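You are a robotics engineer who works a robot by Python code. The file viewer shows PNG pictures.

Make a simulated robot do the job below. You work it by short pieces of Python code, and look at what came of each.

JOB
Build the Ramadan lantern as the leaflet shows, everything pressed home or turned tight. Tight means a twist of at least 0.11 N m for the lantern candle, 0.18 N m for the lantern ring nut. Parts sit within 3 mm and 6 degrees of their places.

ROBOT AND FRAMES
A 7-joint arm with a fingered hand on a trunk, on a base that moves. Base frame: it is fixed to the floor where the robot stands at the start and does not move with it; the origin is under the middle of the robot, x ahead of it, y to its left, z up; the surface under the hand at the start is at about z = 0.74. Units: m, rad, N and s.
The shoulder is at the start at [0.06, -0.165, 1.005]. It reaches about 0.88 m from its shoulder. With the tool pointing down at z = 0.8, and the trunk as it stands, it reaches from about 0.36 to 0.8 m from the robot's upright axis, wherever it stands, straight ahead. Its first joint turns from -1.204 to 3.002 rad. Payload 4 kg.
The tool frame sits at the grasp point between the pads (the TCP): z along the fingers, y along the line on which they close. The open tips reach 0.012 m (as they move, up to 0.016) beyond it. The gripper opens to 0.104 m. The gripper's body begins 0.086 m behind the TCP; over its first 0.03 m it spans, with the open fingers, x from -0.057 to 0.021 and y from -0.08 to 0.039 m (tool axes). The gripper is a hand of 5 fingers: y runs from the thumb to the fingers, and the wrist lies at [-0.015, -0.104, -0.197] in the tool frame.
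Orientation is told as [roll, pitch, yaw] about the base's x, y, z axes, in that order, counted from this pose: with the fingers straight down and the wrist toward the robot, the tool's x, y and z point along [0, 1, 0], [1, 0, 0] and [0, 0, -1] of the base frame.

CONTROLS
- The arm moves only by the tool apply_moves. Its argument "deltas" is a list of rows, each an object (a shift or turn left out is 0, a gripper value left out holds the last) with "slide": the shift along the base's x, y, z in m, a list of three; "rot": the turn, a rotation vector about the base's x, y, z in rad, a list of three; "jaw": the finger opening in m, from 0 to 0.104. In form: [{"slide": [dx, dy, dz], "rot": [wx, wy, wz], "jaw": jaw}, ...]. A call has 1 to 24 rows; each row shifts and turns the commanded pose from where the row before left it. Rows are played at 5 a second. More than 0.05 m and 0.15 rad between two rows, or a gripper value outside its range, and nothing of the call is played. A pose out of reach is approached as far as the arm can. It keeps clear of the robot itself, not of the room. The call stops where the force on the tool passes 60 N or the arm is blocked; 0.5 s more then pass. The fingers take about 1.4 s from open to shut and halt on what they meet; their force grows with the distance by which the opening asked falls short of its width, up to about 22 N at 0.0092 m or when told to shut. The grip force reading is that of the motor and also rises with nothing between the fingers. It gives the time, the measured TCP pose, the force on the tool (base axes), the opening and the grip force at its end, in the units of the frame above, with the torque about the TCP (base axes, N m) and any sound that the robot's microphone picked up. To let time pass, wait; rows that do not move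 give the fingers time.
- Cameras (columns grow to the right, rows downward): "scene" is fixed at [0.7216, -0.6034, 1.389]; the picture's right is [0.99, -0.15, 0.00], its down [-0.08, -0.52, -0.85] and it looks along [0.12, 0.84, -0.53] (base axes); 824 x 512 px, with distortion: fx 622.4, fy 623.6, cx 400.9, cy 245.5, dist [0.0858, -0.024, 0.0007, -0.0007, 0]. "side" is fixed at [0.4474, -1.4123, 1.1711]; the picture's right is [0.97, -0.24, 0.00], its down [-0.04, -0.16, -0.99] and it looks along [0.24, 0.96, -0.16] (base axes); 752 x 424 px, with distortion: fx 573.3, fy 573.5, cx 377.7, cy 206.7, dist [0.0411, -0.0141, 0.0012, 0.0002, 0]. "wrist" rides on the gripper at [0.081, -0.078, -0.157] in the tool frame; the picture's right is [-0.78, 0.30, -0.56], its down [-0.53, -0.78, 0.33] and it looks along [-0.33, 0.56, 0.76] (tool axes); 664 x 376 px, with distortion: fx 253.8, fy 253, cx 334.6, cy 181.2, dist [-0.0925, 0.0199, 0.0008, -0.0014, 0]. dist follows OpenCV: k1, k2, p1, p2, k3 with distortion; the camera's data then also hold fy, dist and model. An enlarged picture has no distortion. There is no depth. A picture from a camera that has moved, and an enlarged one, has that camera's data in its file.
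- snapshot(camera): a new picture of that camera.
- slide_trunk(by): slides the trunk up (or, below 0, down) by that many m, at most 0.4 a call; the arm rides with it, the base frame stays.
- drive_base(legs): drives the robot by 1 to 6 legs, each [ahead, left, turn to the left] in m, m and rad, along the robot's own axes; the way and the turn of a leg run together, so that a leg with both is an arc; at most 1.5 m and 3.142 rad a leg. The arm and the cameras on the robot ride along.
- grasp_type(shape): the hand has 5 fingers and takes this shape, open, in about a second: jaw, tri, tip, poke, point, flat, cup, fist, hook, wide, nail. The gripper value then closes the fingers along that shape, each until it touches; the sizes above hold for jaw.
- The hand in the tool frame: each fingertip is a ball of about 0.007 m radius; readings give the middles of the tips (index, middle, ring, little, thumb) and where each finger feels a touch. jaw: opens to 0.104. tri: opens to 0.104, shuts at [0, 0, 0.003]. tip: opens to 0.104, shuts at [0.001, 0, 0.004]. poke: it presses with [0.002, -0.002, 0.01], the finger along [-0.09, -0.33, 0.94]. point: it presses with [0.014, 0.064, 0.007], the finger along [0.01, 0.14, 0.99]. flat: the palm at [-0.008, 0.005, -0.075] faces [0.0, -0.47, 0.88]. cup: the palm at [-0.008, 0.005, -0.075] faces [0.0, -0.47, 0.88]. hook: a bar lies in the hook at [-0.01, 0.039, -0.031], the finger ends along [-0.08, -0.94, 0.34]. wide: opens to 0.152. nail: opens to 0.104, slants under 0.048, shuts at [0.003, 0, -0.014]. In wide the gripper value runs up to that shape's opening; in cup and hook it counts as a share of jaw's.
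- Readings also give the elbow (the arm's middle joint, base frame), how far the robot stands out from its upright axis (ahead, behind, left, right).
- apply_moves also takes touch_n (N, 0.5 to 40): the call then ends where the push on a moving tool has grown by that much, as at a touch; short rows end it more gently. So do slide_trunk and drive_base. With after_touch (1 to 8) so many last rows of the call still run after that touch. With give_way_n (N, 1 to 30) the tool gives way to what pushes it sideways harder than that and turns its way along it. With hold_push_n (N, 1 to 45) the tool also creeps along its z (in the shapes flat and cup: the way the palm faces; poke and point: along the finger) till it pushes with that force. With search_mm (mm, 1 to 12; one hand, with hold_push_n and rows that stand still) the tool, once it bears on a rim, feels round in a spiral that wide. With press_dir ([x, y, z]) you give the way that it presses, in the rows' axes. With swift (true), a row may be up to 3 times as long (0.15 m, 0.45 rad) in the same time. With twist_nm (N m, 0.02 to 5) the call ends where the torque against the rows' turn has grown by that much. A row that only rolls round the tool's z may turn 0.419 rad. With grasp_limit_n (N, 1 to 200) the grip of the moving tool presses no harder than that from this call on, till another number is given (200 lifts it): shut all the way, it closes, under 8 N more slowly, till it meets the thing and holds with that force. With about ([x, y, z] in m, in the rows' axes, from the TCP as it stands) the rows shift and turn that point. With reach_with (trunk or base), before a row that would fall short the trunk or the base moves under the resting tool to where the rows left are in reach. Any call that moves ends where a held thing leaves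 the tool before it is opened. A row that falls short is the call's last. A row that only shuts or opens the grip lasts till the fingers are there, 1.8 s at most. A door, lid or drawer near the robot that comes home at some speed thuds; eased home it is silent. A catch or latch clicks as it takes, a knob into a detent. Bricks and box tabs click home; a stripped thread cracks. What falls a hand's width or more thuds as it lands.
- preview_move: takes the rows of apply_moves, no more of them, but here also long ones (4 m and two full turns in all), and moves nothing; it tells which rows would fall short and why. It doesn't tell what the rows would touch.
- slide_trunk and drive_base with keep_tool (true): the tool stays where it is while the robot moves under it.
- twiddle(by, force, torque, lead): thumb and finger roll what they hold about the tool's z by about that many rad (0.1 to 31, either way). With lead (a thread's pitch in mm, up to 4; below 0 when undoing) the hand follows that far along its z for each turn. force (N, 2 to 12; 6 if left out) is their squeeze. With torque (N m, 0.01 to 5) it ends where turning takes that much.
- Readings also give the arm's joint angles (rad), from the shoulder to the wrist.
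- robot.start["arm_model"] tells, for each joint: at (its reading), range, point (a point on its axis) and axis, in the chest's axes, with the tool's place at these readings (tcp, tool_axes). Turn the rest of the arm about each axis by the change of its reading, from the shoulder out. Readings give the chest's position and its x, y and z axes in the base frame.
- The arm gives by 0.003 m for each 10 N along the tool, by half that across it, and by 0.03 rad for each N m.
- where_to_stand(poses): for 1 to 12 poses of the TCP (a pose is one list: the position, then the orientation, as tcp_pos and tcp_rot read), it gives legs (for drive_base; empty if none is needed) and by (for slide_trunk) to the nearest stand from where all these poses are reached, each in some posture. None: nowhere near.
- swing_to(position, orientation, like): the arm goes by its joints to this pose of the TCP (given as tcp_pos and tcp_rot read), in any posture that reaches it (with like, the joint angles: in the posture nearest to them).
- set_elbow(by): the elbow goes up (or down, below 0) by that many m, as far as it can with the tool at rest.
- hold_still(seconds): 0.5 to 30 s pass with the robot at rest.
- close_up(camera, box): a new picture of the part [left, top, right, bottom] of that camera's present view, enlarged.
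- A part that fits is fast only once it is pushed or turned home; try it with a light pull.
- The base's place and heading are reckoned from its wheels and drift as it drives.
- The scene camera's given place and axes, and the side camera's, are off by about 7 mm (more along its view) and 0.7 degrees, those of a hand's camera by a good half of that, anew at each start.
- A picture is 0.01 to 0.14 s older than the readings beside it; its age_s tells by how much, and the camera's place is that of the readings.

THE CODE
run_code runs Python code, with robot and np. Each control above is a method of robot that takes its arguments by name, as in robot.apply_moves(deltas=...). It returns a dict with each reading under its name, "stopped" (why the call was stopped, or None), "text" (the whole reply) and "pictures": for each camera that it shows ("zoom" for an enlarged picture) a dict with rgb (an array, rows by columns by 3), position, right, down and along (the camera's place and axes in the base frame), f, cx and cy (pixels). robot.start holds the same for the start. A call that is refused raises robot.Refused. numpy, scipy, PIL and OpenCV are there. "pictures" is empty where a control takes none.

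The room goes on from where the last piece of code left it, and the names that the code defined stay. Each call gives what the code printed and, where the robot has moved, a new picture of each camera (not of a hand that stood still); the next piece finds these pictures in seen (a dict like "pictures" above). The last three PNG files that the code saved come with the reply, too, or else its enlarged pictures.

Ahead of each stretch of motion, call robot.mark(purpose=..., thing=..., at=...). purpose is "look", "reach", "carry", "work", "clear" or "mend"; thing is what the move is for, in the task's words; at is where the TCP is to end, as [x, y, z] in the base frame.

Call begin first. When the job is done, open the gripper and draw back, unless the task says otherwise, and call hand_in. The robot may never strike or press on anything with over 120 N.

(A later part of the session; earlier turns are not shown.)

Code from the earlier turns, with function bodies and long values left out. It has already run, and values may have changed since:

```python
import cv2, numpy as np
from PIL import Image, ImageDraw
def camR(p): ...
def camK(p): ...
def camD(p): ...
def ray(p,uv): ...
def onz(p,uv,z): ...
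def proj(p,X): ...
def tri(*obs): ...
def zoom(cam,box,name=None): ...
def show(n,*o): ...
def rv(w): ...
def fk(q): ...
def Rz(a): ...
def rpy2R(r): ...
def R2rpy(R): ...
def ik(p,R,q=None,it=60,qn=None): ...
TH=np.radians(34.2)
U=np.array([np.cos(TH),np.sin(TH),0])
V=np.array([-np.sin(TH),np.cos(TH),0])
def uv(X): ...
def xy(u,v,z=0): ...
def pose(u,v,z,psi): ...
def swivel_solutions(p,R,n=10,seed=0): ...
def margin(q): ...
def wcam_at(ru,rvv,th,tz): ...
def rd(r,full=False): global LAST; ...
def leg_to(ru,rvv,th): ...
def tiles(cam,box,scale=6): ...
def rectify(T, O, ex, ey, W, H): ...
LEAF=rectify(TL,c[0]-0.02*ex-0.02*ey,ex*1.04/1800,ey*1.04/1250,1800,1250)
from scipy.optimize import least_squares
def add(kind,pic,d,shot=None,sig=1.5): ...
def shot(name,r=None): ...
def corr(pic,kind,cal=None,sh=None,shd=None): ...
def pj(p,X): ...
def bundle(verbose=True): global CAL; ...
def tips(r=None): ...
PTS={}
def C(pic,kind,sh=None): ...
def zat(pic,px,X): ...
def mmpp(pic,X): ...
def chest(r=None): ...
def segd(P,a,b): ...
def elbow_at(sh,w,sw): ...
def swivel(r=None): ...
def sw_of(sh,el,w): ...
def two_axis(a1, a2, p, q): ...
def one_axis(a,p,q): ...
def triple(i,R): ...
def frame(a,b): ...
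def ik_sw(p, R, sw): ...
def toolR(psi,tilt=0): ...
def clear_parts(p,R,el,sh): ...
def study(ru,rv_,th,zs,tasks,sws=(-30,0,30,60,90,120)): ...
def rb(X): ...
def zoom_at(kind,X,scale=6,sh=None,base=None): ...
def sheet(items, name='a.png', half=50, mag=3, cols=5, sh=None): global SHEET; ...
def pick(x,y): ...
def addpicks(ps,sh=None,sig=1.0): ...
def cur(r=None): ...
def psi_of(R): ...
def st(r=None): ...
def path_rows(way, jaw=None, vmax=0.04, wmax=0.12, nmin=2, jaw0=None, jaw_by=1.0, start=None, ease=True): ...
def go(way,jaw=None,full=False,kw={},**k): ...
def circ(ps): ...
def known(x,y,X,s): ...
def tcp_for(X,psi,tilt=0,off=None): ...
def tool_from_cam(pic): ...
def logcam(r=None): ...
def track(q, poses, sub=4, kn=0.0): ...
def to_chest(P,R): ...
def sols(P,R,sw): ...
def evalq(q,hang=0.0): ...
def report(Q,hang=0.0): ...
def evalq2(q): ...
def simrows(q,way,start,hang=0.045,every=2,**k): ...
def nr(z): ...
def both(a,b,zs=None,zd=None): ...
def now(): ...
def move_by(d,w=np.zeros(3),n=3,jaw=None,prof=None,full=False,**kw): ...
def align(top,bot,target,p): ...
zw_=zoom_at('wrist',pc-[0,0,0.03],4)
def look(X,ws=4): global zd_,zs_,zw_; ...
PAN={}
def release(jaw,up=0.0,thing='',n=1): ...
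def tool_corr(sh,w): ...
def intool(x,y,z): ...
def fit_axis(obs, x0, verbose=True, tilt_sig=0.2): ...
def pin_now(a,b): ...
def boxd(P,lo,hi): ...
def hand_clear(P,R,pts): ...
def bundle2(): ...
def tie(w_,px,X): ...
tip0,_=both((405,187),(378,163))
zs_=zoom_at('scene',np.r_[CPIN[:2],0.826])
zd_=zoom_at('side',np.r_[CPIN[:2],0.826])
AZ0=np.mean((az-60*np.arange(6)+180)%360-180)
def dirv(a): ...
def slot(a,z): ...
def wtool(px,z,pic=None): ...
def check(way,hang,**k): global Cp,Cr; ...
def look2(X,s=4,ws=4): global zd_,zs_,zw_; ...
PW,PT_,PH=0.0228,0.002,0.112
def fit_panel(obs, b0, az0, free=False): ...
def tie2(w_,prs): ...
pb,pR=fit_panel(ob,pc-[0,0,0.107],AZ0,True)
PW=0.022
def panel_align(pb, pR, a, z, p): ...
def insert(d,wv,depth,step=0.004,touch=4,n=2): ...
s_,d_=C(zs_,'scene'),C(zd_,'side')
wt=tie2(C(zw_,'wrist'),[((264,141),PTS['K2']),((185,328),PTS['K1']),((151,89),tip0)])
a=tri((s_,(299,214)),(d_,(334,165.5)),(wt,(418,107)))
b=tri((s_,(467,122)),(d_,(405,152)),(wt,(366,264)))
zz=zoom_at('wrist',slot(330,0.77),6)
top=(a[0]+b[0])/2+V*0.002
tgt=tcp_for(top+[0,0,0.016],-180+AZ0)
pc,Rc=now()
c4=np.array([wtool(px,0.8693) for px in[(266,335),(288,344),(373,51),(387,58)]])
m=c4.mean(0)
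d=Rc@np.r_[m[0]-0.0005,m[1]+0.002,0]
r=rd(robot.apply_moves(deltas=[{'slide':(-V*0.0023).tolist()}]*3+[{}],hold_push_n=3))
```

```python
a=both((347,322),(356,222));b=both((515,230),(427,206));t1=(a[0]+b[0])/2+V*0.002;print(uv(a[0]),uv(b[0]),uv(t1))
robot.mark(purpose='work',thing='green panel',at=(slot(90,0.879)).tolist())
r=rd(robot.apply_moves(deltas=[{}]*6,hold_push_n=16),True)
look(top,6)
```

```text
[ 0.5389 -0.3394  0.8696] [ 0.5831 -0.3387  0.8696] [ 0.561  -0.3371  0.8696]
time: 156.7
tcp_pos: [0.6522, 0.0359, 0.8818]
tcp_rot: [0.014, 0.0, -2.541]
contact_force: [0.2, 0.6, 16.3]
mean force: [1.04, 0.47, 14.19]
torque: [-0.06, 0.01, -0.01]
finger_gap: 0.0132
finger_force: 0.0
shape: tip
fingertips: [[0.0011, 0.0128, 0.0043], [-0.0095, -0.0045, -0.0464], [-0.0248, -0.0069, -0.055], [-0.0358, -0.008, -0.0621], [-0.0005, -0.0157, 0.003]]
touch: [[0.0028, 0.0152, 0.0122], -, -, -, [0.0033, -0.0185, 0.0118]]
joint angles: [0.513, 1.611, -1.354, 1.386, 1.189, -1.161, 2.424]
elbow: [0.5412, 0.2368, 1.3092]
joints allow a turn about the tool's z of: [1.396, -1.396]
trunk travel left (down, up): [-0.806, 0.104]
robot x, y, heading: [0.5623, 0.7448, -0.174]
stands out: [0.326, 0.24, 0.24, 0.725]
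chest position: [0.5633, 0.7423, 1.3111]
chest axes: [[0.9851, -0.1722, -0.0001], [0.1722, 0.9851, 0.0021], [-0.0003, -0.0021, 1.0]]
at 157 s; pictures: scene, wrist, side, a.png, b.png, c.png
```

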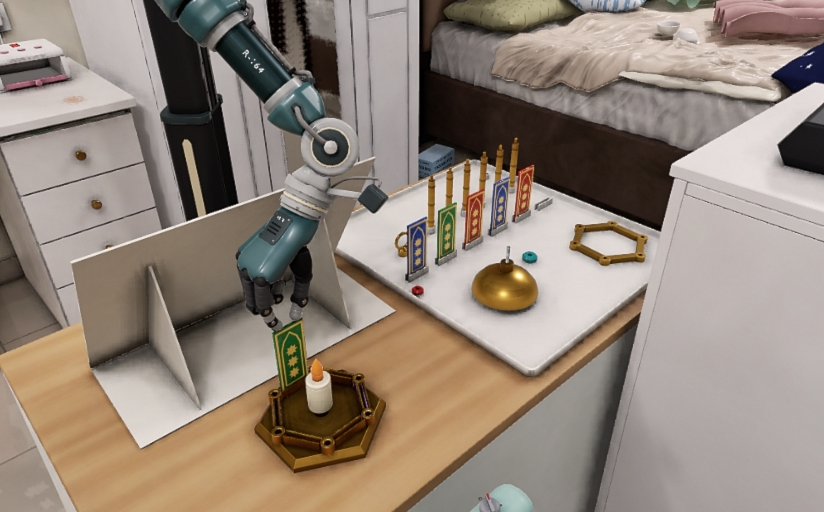

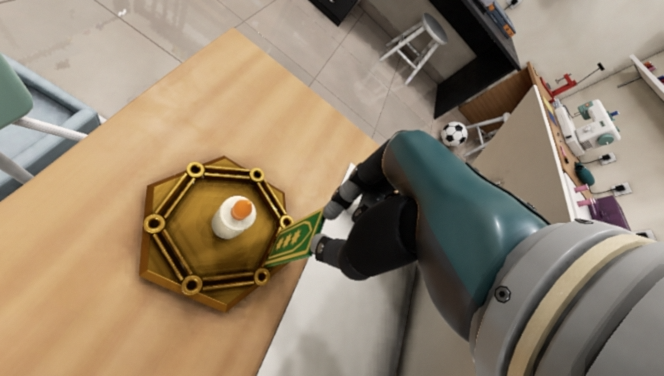

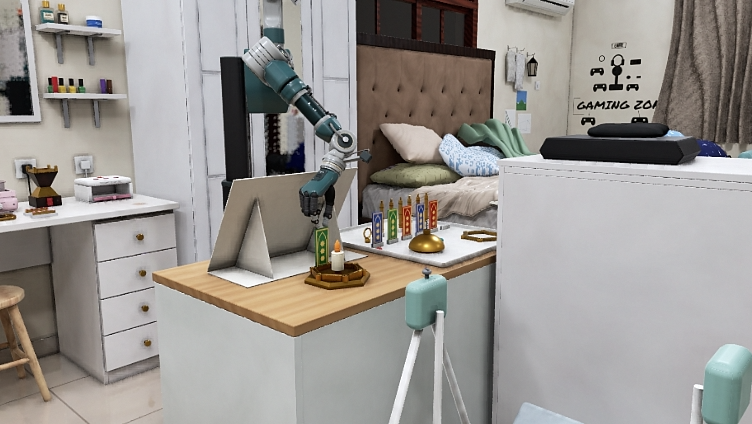

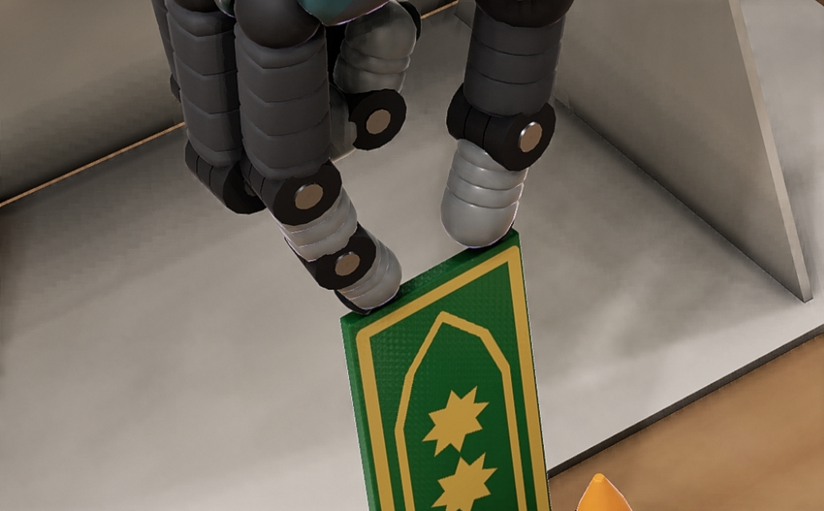

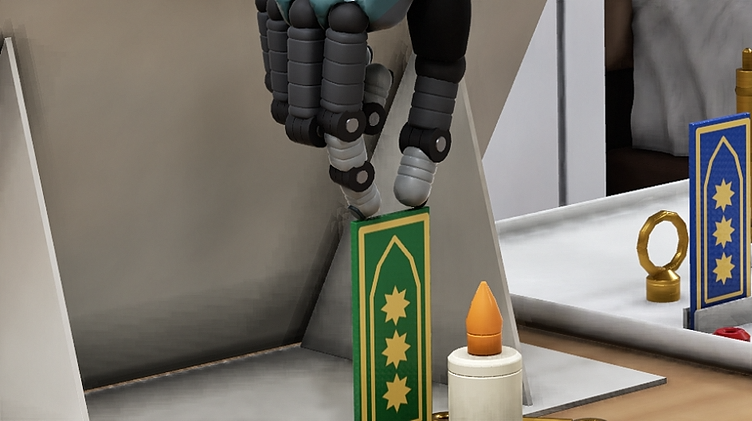

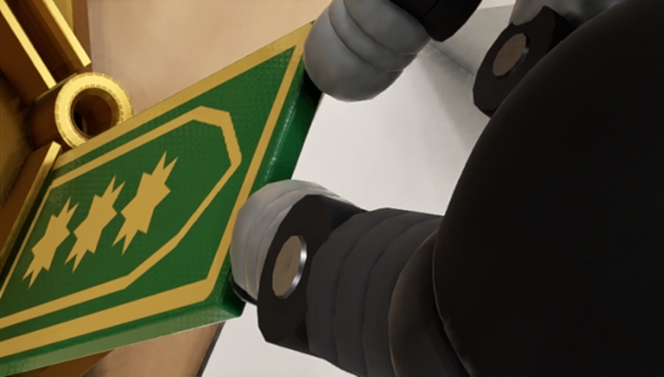

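```python
robot.mark(purpose='clear',thing='green panel',at=(cur()[0]+xy(0.03,-0.04,0.07)).tolist())
r=rd(robot.apply_moves(deltas=[{'slide':[0,0,0.005]},{'slide':[0,0,0.008]},{'slide':xy(0.004,-0.006,0.025).tolist()},{'slide':xy(0.016,-0.02,0.03).tolist()},{'slide':xy(0.02,-0.014,0.01).tolist()}]));st()
r=rd(robot.grasp_type(shape='tri'),True)
look(top,4)
```

```text
t 158.9 uvz [ 0.5994 -0.3766  0.9501] rpy [0.004, 0.004, -2.54] F [0.6, 0.7, 0.5] T [-0.01, -0.01, -0.03] gap 0.0132 0.1 stop: None
   psi -179.7 sw 62 q [ 0.614  1.62  -1.183  1.398  1.173 -1.412  2.313] elbow [ 0.5801 -0.1103  1.3141] chest z 1.3112 leaflet hand 0.095
time: 159.8
tcp_pos: [0.7075, 0.0252, 0.9503]
tcp_rot: [0.004, 0.004, -2.54]
contact_force: [0.6, -0.7, 0.1]
torque: [0.0, -0.01, 0.01]
finger_gap: 0.0959
finger_force: 0.2
shape: tri
fingertips: [[0.0068, 0.0546, 0.0036], [-0.0095, 0.0529, 0.0053], [-0.0248, -0.0069, -0.055], [-0.0358, -0.008, -0.0621], [0.0002, -0.0582, 0.0024]]
joint angles: [0.616, 1.62, -1.183, 1.398, 1.173, -1.412, 2.311]
elbow: [0.5418, 0.2348, 1.3141]
trunk travel left (down, up): [-0.806, 0.104]
robot x, y, heading: [0.5623, 0.7448, -0.174]
stands out: [0.38, 0.24, 0.24, 0.738]
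chest position: [0.564, 0.7389, 1.3112]
chest axes: [[0.9851, -0.1722, -0.0009], [0.1722, 0.9851, 0.0047], [0.0001, -0.0048, 1.0]]
at 164 s; pictures: scene, wrist, side, a.png, b.png, c.png
```

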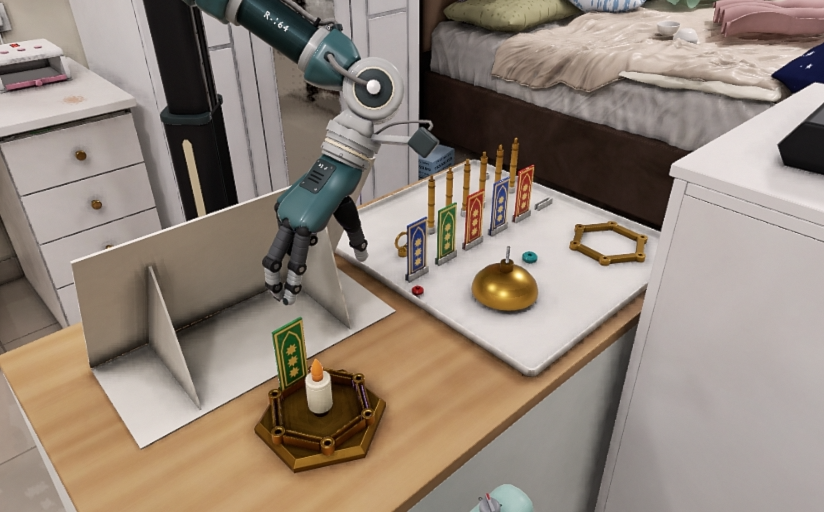

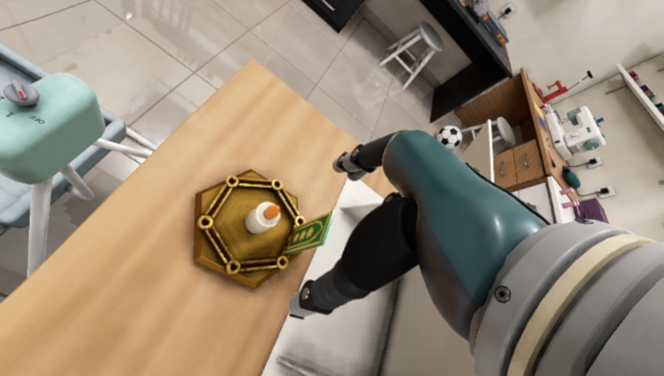

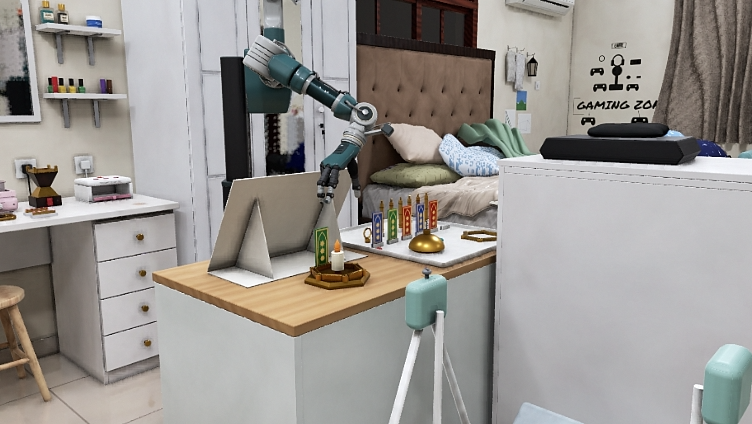

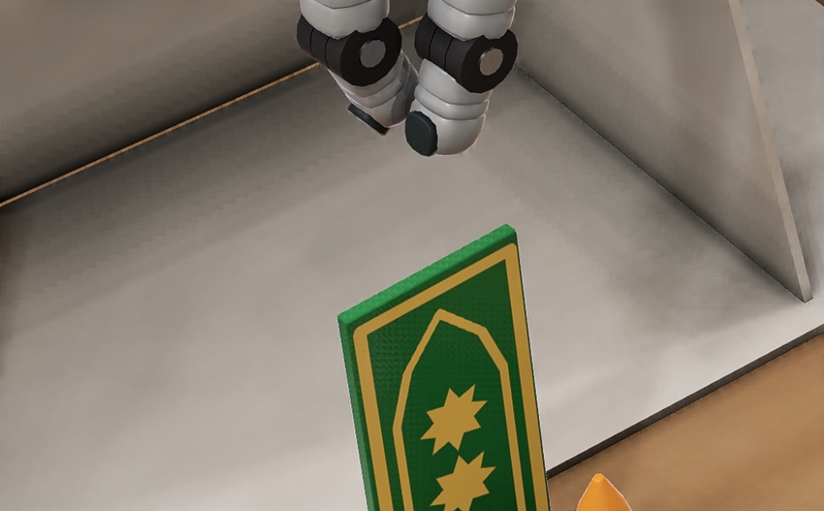

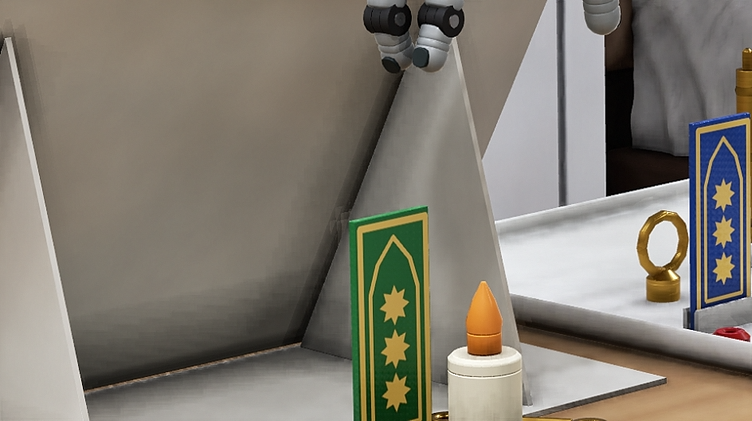

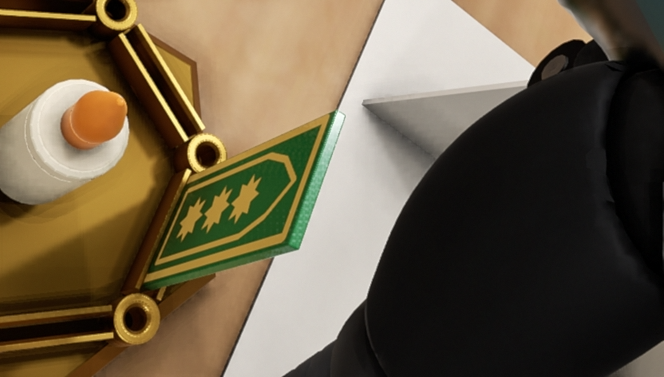

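```python
def feat(rgb,sig):
    f=np.minimum(rgb[...,0],rgb[...,1]).astype(np.float32);return cv2.GaussianBlur(f,(0,0),max(sig,0.3))
def pjv(p,X):
    Xc=(X-p['position'])@camR(p).T;return np.c_[Xc[:,0]/Xc[:,2]*p['f']+p['cx'],Xc[:,1]/Xc[:,2]*p['f']+p['cy']]
from scipy.ndimage import map_coordinates,gaussian_filter
def samp(im,px): return map_coordinates(im,[px[:,1],px[:,0]],order=1,mode='nearest')
GX,GZ=np.meshgrid(np.arange(-0.0215,0.02151,0.0005),np.arange(0.0005,0.1116,0.0005))
def face_pts(b,R,side): return b+np.c_[GX.ravel(),np.full(GX.size,side*PT_),GZ.ravel()]@R.T
# template from the first blue panel on the tray (scene picture), corners picked by eye
Hm=cv2.getPerspectiveTransform(np.float32([[-0.022,0.112],[0.022,0.112],[0.022,0],[-0.022,0]]),np.float32([[0,0],[1,0],[1,1],[0,1]]))
z_t=zoom_at('scene',slot(90,0.815),4);s_=C(z_t,'scene')
a=both((347,323),(356,222.5));b=both((516,232),(428,206.5));t1=(a[0]+b[0])/2+V*0.002;print(uv(t1))
ex=(b[0]-a[0]);ex[2]=0;ex/=np.linalg.norm(ex);ez=np.array([0,0,1.]);R_=np.array([ex,np.cross(ez,ex),ez]).T
z_t2=zoom_at('side',slot(90,0.815),6)
ims=[samp(feat(z['rgb'],0.4),pjv(C(z,k),face_pts(t1-[0,0,PH],R_,-1))).reshape(GX.shape) for z,k in((z_t,'scene'),(z_t2,'side'))]
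Image.fromarray(np.hstack(ims)[::-1].astype(np.uint8)).resize((174*4,223*4)).save('a.png')
```

```text
[ 0.5609 -0.3375  0.8695]
at 168 s; pictures: a.png
```

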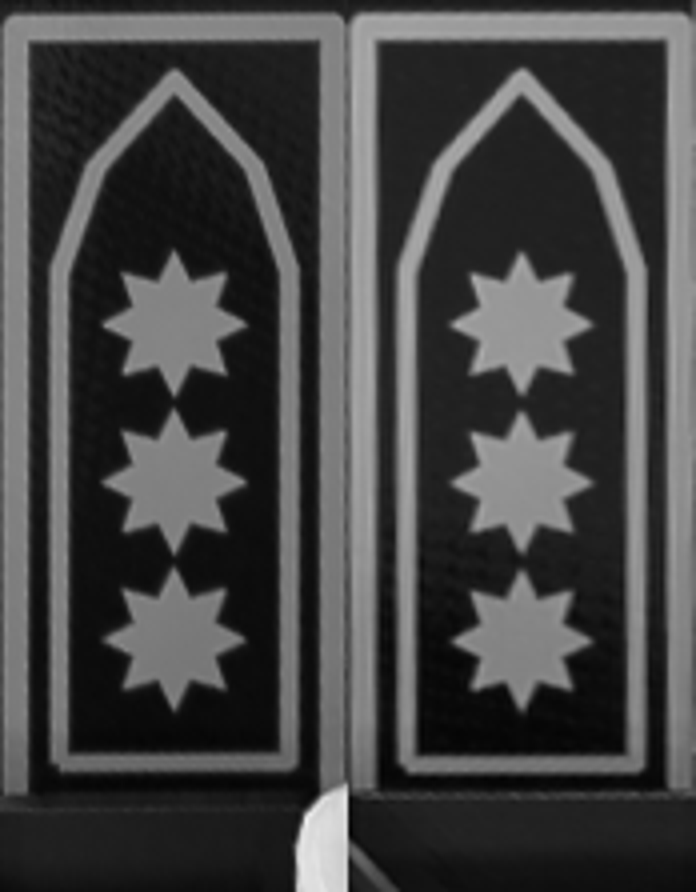

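```python
TPL=ims[1].copy();TPL=(TPL+TPL[:,::-1])/2
def auto_panel(pics,b0,R0,zr=(0.014,0.095),sigs=(6,3,1.2),prior=(0.01,0.1),save=None):
    # pics: list of (corrected picture with rgb, is_wrist)
    use=[]
    for p,isw in pics:
        v=p['position']-(b0+R0[:,2]*0.05);c=v@R0[:,1]/np.linalg.norm(v)
        if abs(c)>0.2: use.append((p,isw,np.sign(c),feat(p['rgb'],0.6)))
    rowsel=(GZ[:,0]>zr[0])&(GZ[:,0]<zr[1]);x=np.zeros(9)
    def patches(x):
        R=rv(x[3:6])@R0;b=b0+x[:3]+(R0-R)@[0,0,0.055]
        return [samp(f,pjv(p,face_pts(b+(x[6:] if isw else 0),R,s))).reshape(GX.shape) for p,isw,s,f in use],b,R
    def nz(a,sg):
        a=gaussian_filter(a[rowsel],sg)[::2,::2];a=a-gaussian_filter(a,12);return (a/a.std()).ravel()
    for sg in sigs:
        t=nz(TPL,sg)
        f=lambda x:np.concatenate([(nz(a,sg)-t)*0.25 for a in patches(x)[0]]+[x[:3]/prior[0],x[3:6]/prior[1],x[6:]/0.001])
        x=least_squares(f,x,x_scale=[1e-3]*3+[0.02]*3+[1e-3]*3,diff_step=None,loss='soft_l1',f_scale=0.25,max_nfev=25,jac=lambda x:np.array([(f(x+e)-f(x-e))/(2*e.max()) for e in np.diag([2e-4]*3+[3e-3]*3+[2e-4]*3)]).T).x
    P,b,R=patches(x);q=[round(float(np.mean(nz(a,1.2)*nz(TPL,1.2))),2) for a in P]
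    print('bottom',uv(b),'top',uv(b+R[:,2]*PH),'az %.1f'%np.degrees(np.arctan2(R[:,0]@V,R[:,0]@U)),'match',q,'wrist off',(uv(x[6:])*1000).round(1))
    if save: Image.fromarray(np.hstack([TPL]+P)[::-1].astype(np.uint8)).resize((87*(len(P)+1)*2,446)).save(save)
    return b,R
def Rpan(az): return Rz(np.radians(az)+TH)
TP={}
for i in range(1,6):
    b0=(PAN[i][0]+PAN[i][1])/2-V*0.001;b0[2]=0.7475
    TP[i]=auto_panel([(C(zoom_at('scene',b0+[0,0,0.055]),'scene'),0),(C(zoom_at('side',b0+[0,0,0.055]),'side'),0)],b0,Rpan(-1),zr=(0.03 if i==4 else 0.016,0.108))
```

```text
bottom [ 0.8825 -0.2527  0.7468] top [ 0.8827 -0.2528  0.8588] az -1.0 match [1.0, 0.99] wrist off [0. 0. 0.]
bottom [ 0.9566 -0.254   0.747 ] top [ 0.9567 -0.2541  0.859 ] az -0.9 match [0.99, 0.99] wrist off [0. 0. 0.]
bottom [ 1.0307 -0.255   0.7471] top [ 1.0309 -0.2551  0.8591] az -1.0 match [0.99, 0.99] wrist off [0. 0. 0.]
bottom [ 1.1047 -0.2563  0.7473] top [ 1.1047 -0.2566  0.8593] az -1.0 match [0.99, 0.99] wrist off [0. 0. 0.]
bottom [ 1.1787 -0.2576  0.7473] top [ 1.1791 -0.2576  0.8593] az -1.0 match [0.99, 0.99] wrist off [0. 0. 0.]
at 189 s; pictures: 414_zoom.png, 416_zoom.png, 418_zoom.png
```

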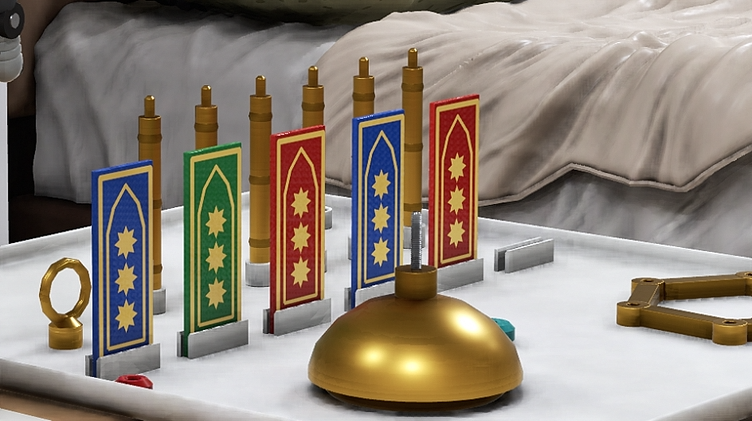

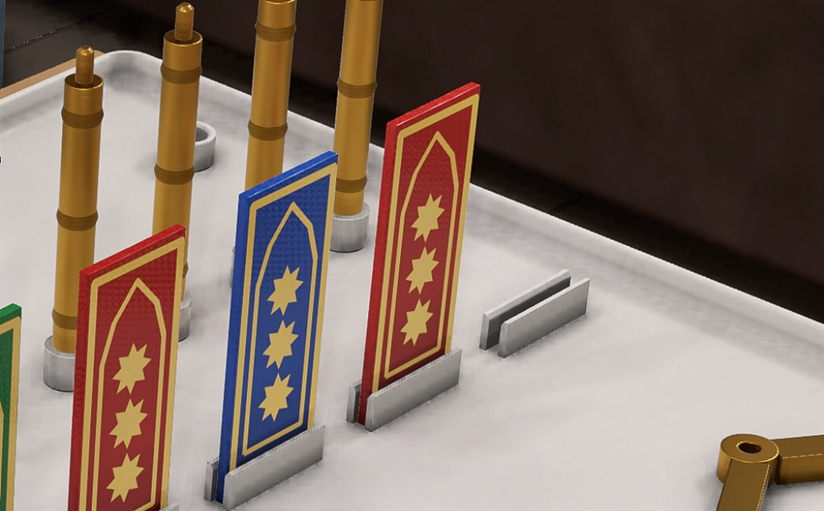

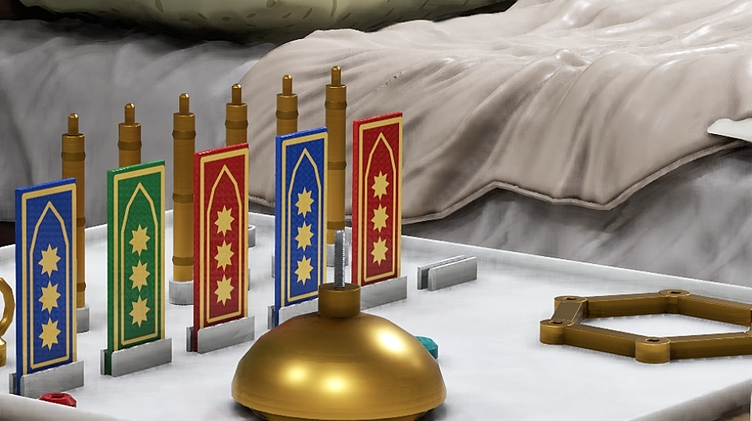

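```python
TRI=np.array([-0.001,-0.001,0.004])
def panel_grip_pose(i,tilt): b,R=TP[i];return tcp_for(b+R[:,2]*(PH-0.011),-91,tilt,TRI)
g=panel_grip_pose(3,10)
way=[(xy(0.80,-0.41,0.95),-145,3),(xy(0.98,-0.33,0.935),-105,8),(g+[0,0,0.04],-91,10),(g,-91,10)]
c,Q=check(way,0.01,vmax=0.045,wmax=0.14);assert c>0.03
robot.mark(purpose='reach',thing='red panel',at=g.tolist())
r=go(way,jaw=0.026,jaw_by=0.6,vmax=0.045,wmax=0.14);w=logcam();pc,Rc=tool_from_cam(w);print(r['fingertips'])
def panel_in_tool(i):
    b,R=TP[i];zw=zoom_at('wrist',b+[0,0,0.07],4);p_,R_=tool_from_cam(zw)
    b2,R2=auto_panel([(C(zw,'wrist'),0)],b,R,zr=(0.016,0.085),prior=(0.0015,0.004),sigs=(4,1.5));return R_.T@(b2+R2[:,2]*(PH-0.011)-p_),zw
m,zw=panel_in_tool(3);print(m,Rc.T@(TP[3][0]+[0,0,PH-0.011]-pc))
look(g,4)
```

```text
rows 15 min clear 0.083 at row 0 min margin 0.39 err 0.0000 max dq 0.08 end sw 95 [ 0.79  0.9  -1.34  1.72  0.41 -1.52  1.72]
t 193.2 uvz [ 1.0329 -0.2537  0.8534] rpy [-0.172, -0.001, -0.991] F [-0.4, 0.0, 0.7] T [0.01, -0.02, 0.06] gap 0.0228 0.0 stop: None
   psi -91.0 sw 95 q [ 0.792  0.908 -1.34   1.744  0.407 -1.532  1.733] elbow [ 0.7522 -0.1563  1.1571] chest z 1.3115 leaflet el 0.112
   miss mm [0.3 2.5 1.6]
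[[0.0087, 0.0203, 0.0037], [-0.0079, 0.0191, 0.0042], [-0.0248, -0.0069, -0.055], [-0.0358, -0.008, -0.0621], [-0.0001, -0.0201, 0.0027]]
bottom [ 1.0302 -0.2556  0.7466] top [ 1.0302 -0.2558  0.8586] az -0.9 match [0.84] wrist off [0. 0. 0.]
[-0.0024  0.0002  0.007 ] [-0.0019 -0.0006  0.0064]
at 193 s; pictures: scene, wrist, side, a.png, b.png, c.png
```

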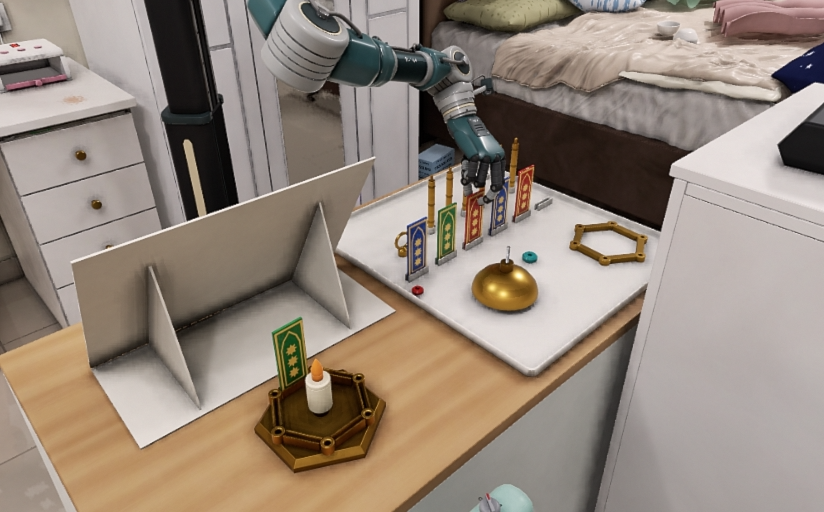

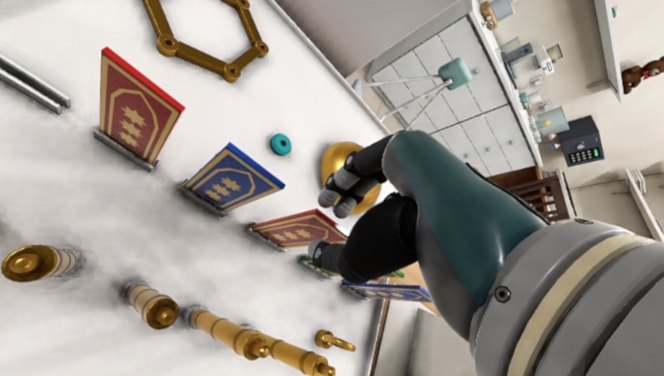

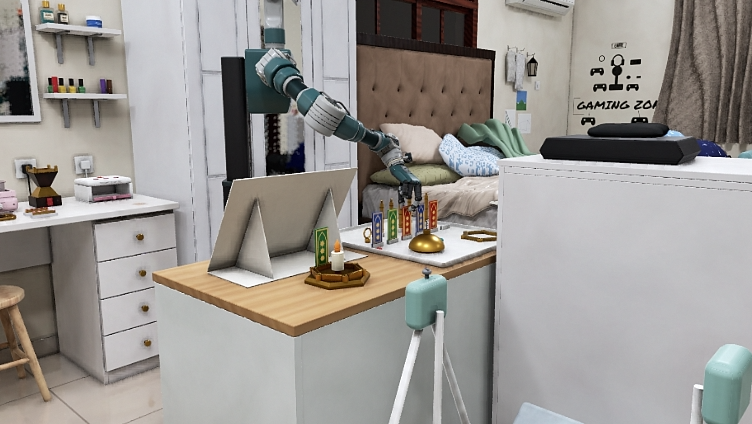

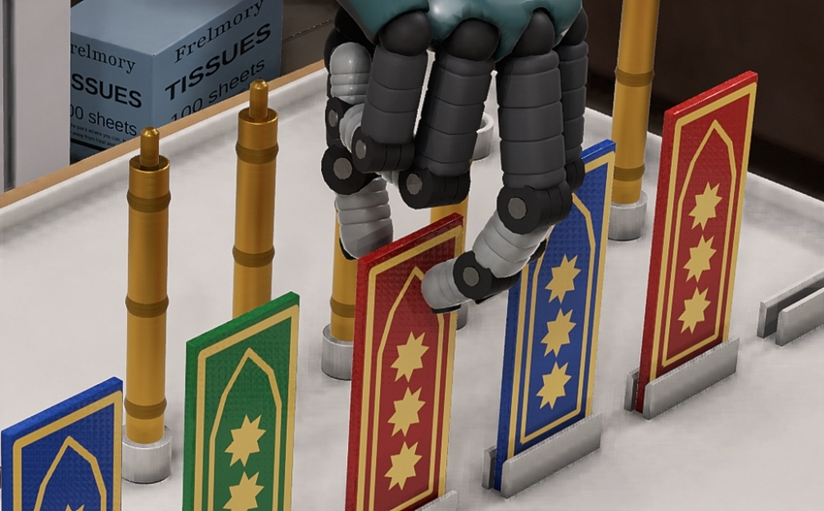

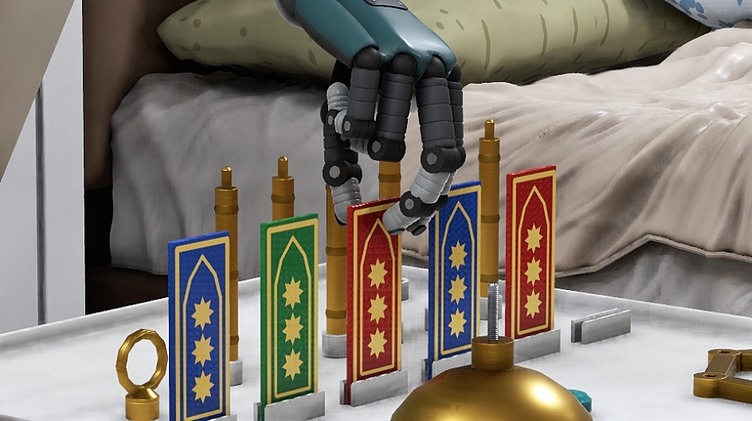

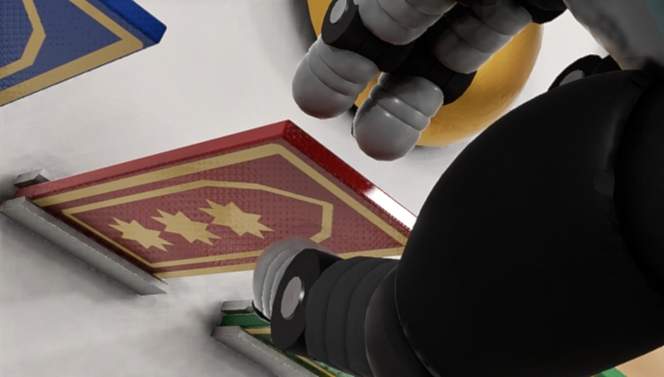

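```python
TRI=np.array([0.0,-0.0005,0.0035])
def grab(m,off,jaw1,lim,Rc):
    d=Rc@(m-off)
    r=rd(robot.apply_moves(deltas=[{'slide':d.tolist(),'jaw':jaw1},{'jaw':0.0}],grasp_limit_n=lim));print(r['fingertips'][0],r['fingertips'][1],r['fingertips'][4],r.get('touch'));return r
r=grab(m,TRI,0.018,12,Rc);w=logcam();pc,Rc=tool_from_cam(w)
look(g,4)
b,R=auto_panel([(C(zoom_at('scene',TP[3][0]+[0,0,0.055]),'scene'),0),(C(zoom_at('side',TP[3][0]+[0,0,0.055]),'side'),0)],*TP[3],zr=(0.016,0.085))
```

```text
t 194.7 uvz [ 1.0314 -0.2564  0.8501] rpy [-0.173, 0.002, -0.994] F [0.4, -0.2, 0.5] T [0.02, 0.03, -0.02] gap 0.0001 12.1 stop: None
[0.0084, 0.0076, 0.0043] [-0.0092, 0.007, 0.0042] [0.0005, -0.008, 0.0025] [[0.009, 0.0021, 0.0039], [-0.0088, 0.0011, 0.0039], None, None, [0.0, -0.0019, 0.0042]]
bottom [ 1.0333 -0.2549  0.7475] top [ 1.0307 -0.2557  0.8595] az -2.3 match [0.99, 0.98] wrist off [0. 0. 0.]
at 195 s; pictures: scene, wrist, side, a.png, b.png, c.png
```

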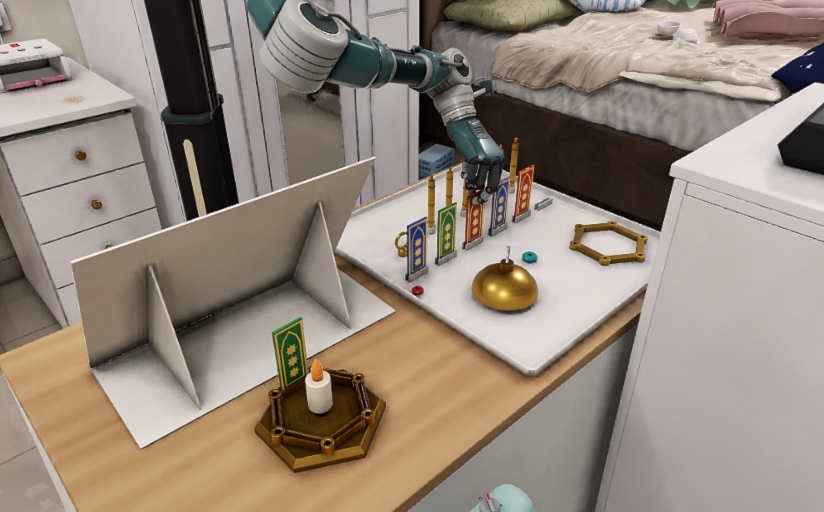

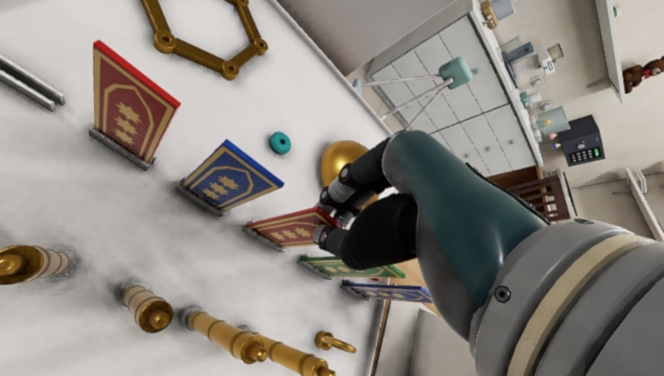

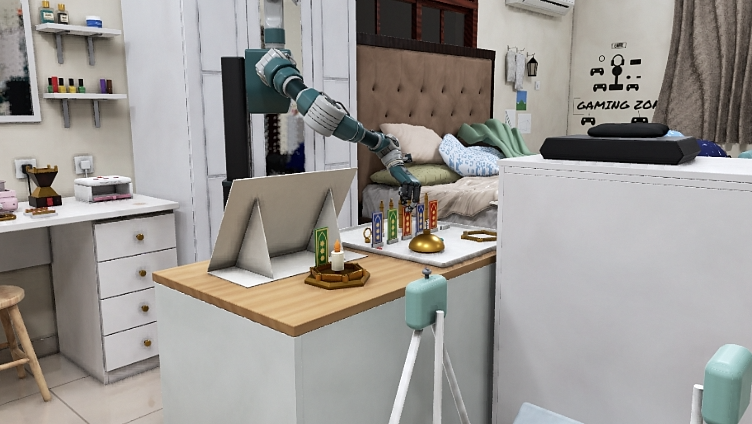

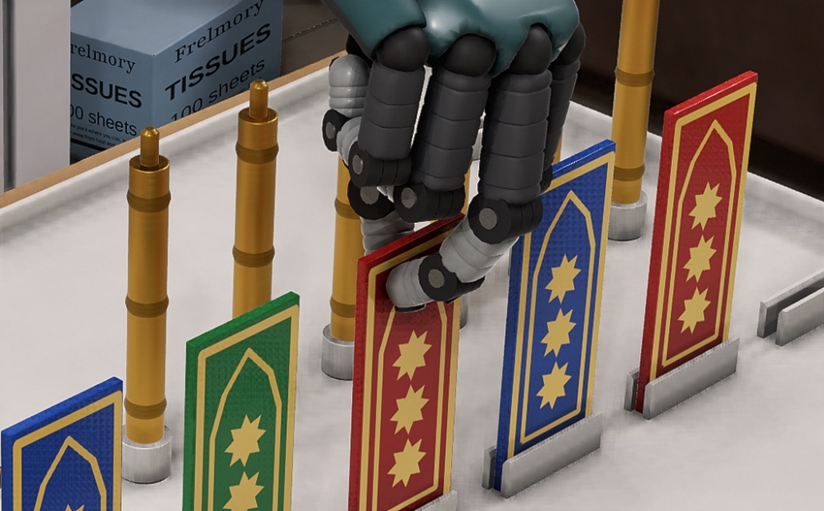

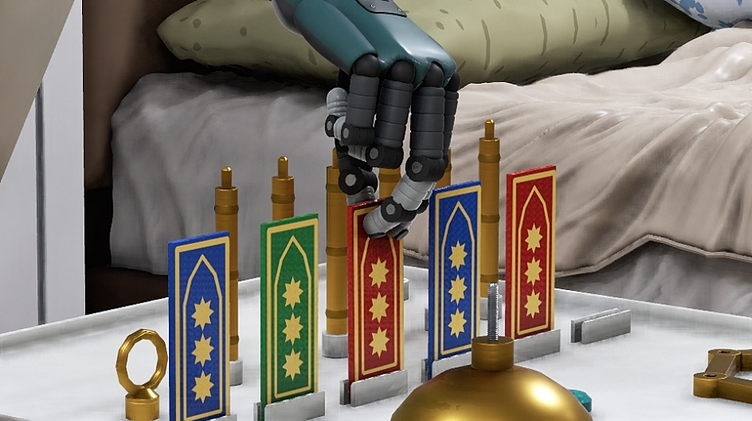

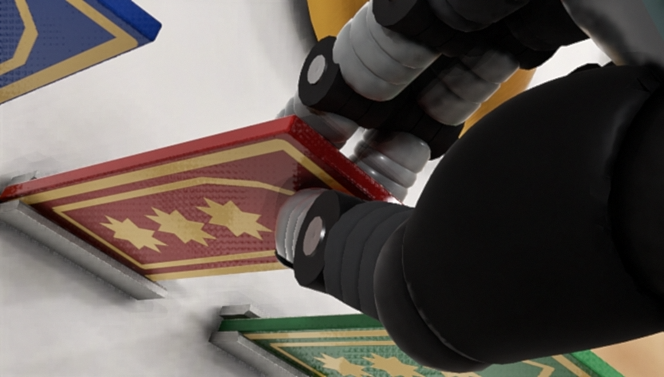

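```python
def carry_panel(b,R,a,psi,tilt,name,via):
    global HB,HR
    pc,Rc=now();HB=Rc.T@(b-pc);HR=Rc.T@R;p,R0=cur()
    tgt=slot(a,0.786)-toolR(psi+AZ0,tilt)@HB
    way=[(p+[0,0,0.03],-91,tilt)]+[(x,ps,tilt) for x,ps in via(tgt)]+[(tgt,psi+AZ0,tilt)]
    c,Q=check(way,0.11,vmax=0.042,wmax=0.13);assert c>0.025 and min(margin(q) for q in Q)>0.08
    robot.mark(purpose='carry',thing=name,at=(tgt-[0,0,0.029]).tolist())
    r=go(way,vmax=0.042,wmax=0.13);logcam();print(r.get('touch'))
def measure_held(zr=(0.014,0.088)):
    global pc,Rc,pb,pR
    pc,Rc=now();b0=pc+Rc@HB;R0=Rc@HR;look2(b0+[0,0,0.045])
    pb,pR=auto_panel([(C(zs_,'scene'),0),(C(zd_,'side'),0),(C(zw_,'wrist'),1)],b0,R0,zr=zr)
    print('predicted',uv(b0))
    for n,z,k in zip('abc',(zs_,zd_,zw_),('scene','side','wrist')):
        im=z['rgb'].copy()
        for sy in(-1,1):
            q=pjv(C(z,k),pb+np.array([[-PW,sy*PT_,0],[PW,sy*PT_,0],[PW,sy*PT_,PH],[-PW,sy*PT_,PH]])@pR.T)
            for x in q: cv2.circle(im,(int(round(x[0]*16)),int(round(x[1]*16))),32,(0,255,255),1,cv2.LINE_AA,4)
        Image.fromarray(im).save(n+'.png')
carry_panel(b,R,30,-150,10,'red panel',lambda t:[(xy(1.01,-0.305,0.965),-96),(xy(0.88,-0.385,0.98),-118),(xy(0.72,-0.39,0.95),-142),(t+xy(0.02,-0.004,0.025),-149)])
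measure_held();print(uv(slot(30,0.77)))
```

```text
rows 16 min clear 0.046 at row 14 min margin 0.35 err 0.0000 max dq 0.09 end sw 56 [ 0.6   1.56 -1.33  1.41  1.01 -1.18  1.97]
t 198.4 uvz [ 0.606  -0.363   0.8883] rpy [-0.175, -0.004, -2.011] F [-0.5, 0.1, 0.6] T [0.0, 0.0, -0.04] gap 0.0001 12.0 stop: None
   psi -149.4 sw 55 q [ 0.548  1.574 -1.286  1.436  0.997 -1.176  1.984] elbow [ 0.5885 -0.1157  1.2973] chest z 1.3116 leaflet wrist 0.055
   miss mm [-3.1  1.6 -0.4]
[[0.0093, 0.0025, 0.0032], [-0.0089, 0.0013, 0.0043], None, None, [-0.0003, -0.0022, 0.0024]]
bottom [ 0.6103 -0.3636  0.7854] top [ 0.6038 -0.3627  0.8972] az -62.9 match [0.97, 0.82, 0.91] wrist off [ 0.2 -0.2 -0.1]
predicted [ 0.6074 -0.3647  0.7858]
[ 0.612 -0.365  0.77 ]
at 198 s; pictures: scene, wrist, side, a.png, b.png, c.png
```

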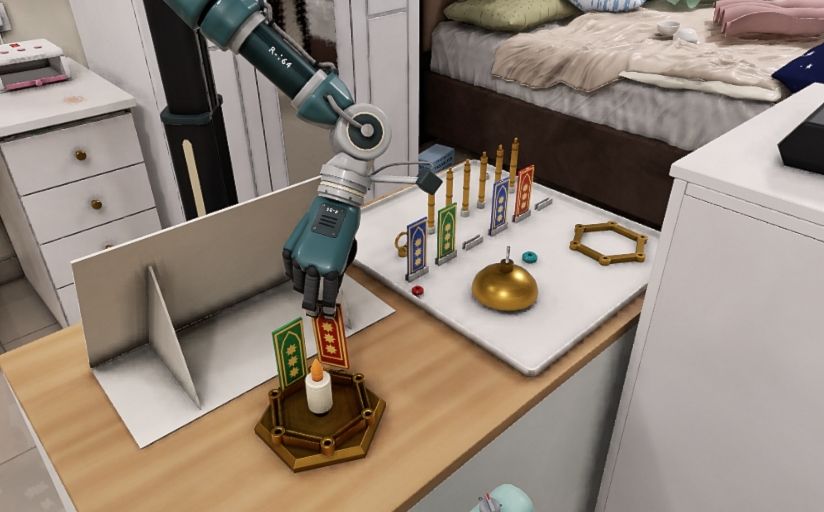

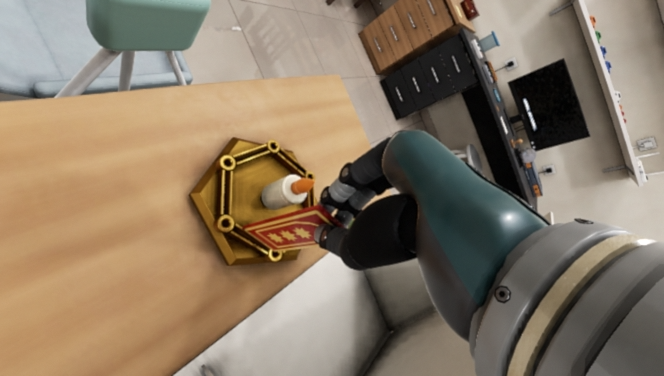

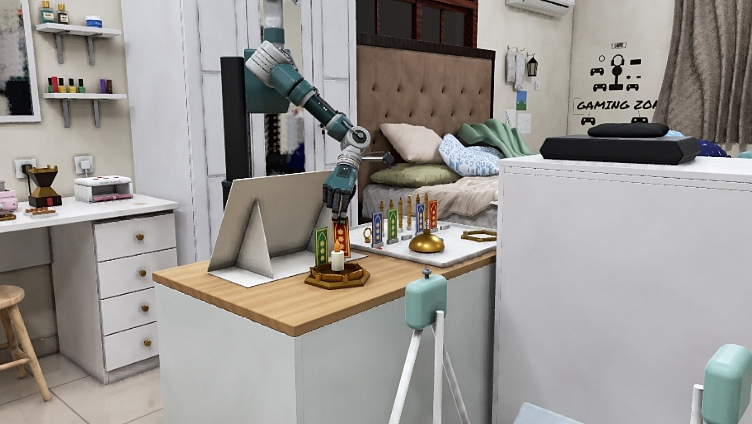

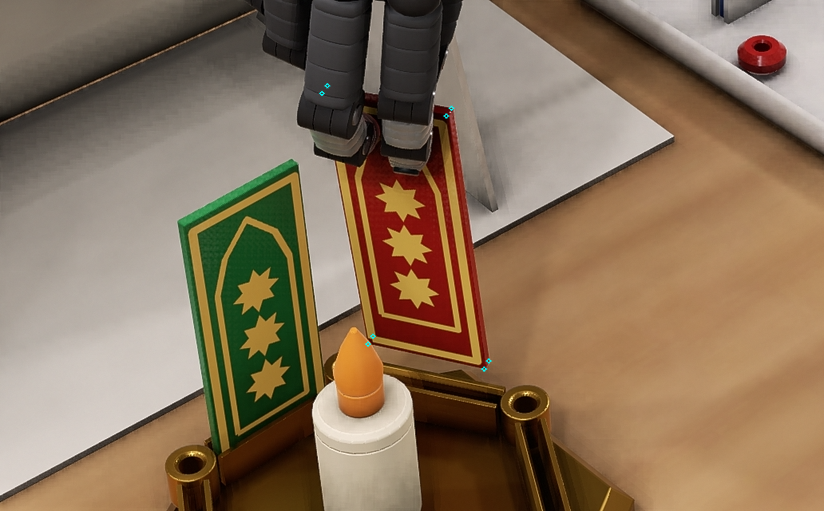

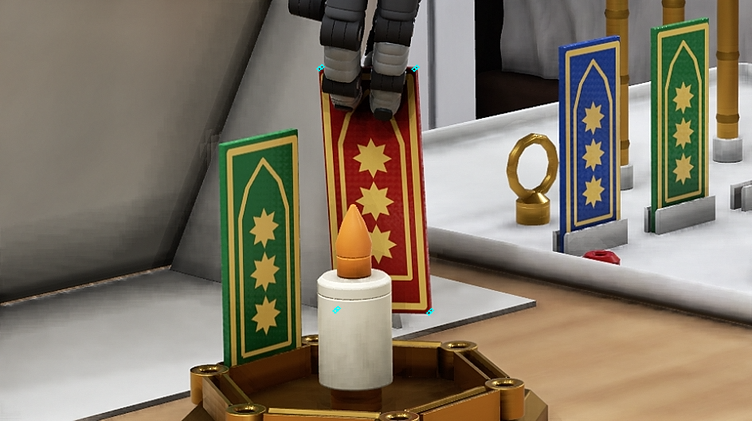

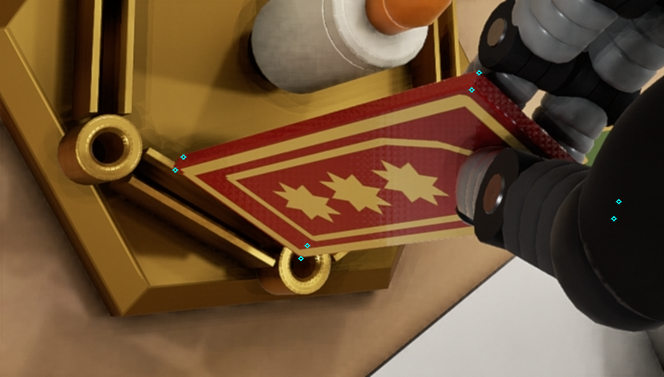

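```python
def put_panel(a,name):
    global HB,HR
    HB=Rc.T@(pb-pc);HR=Rc.T@pR
    d,wv=panel_align(pb,pR,a,0.7765,pc);print(uv(d),np.degrees(wv))
    r=insert(d,wv,0.026,touch=3,n=3);logcam();st()
put_panel(30,'red panel');measure_held((0.016,0.088));print(uv(slot(30,0.757)))
```

```text
[ 0.0078 -0.0021 -0.0088] [-1.5675  2.9682  3.1272]
t 200.2 uvz [ 0.6161 -0.3638  0.874 ] rpy [-0.211, -0.051, -1.956] F [0.8, 0.7, 1.2] T [0.0, 0.02, 0.04] gap 0.0 12.3 stop: stopped in row 7: the force on the tool changed by as much as was asked; the commanded pose now lies on the row's line, as far along as the tool got
[]
   psi -146.3 sw 57 q [ 0.543  1.513 -1.285  1.422  0.908 -1.225  1.986] elbow [ 0.5974 -0.1187  1.2784] chest z 1.3115 leaflet wrist 0.038
bottom [ 0.6133 -0.3638  0.7712] top [ 0.6139 -0.3633  0.8832] az -58.9 match [0.98, 0.79, 0.91] wrist off [ 1.3  0.  -0.7]
predicted [ 0.6145 -0.3635  0.7702]
[ 0.612 -0.365  0.757]
at 200 s; pictures: scene, wrist, side, a.png, b.png, c.png
```

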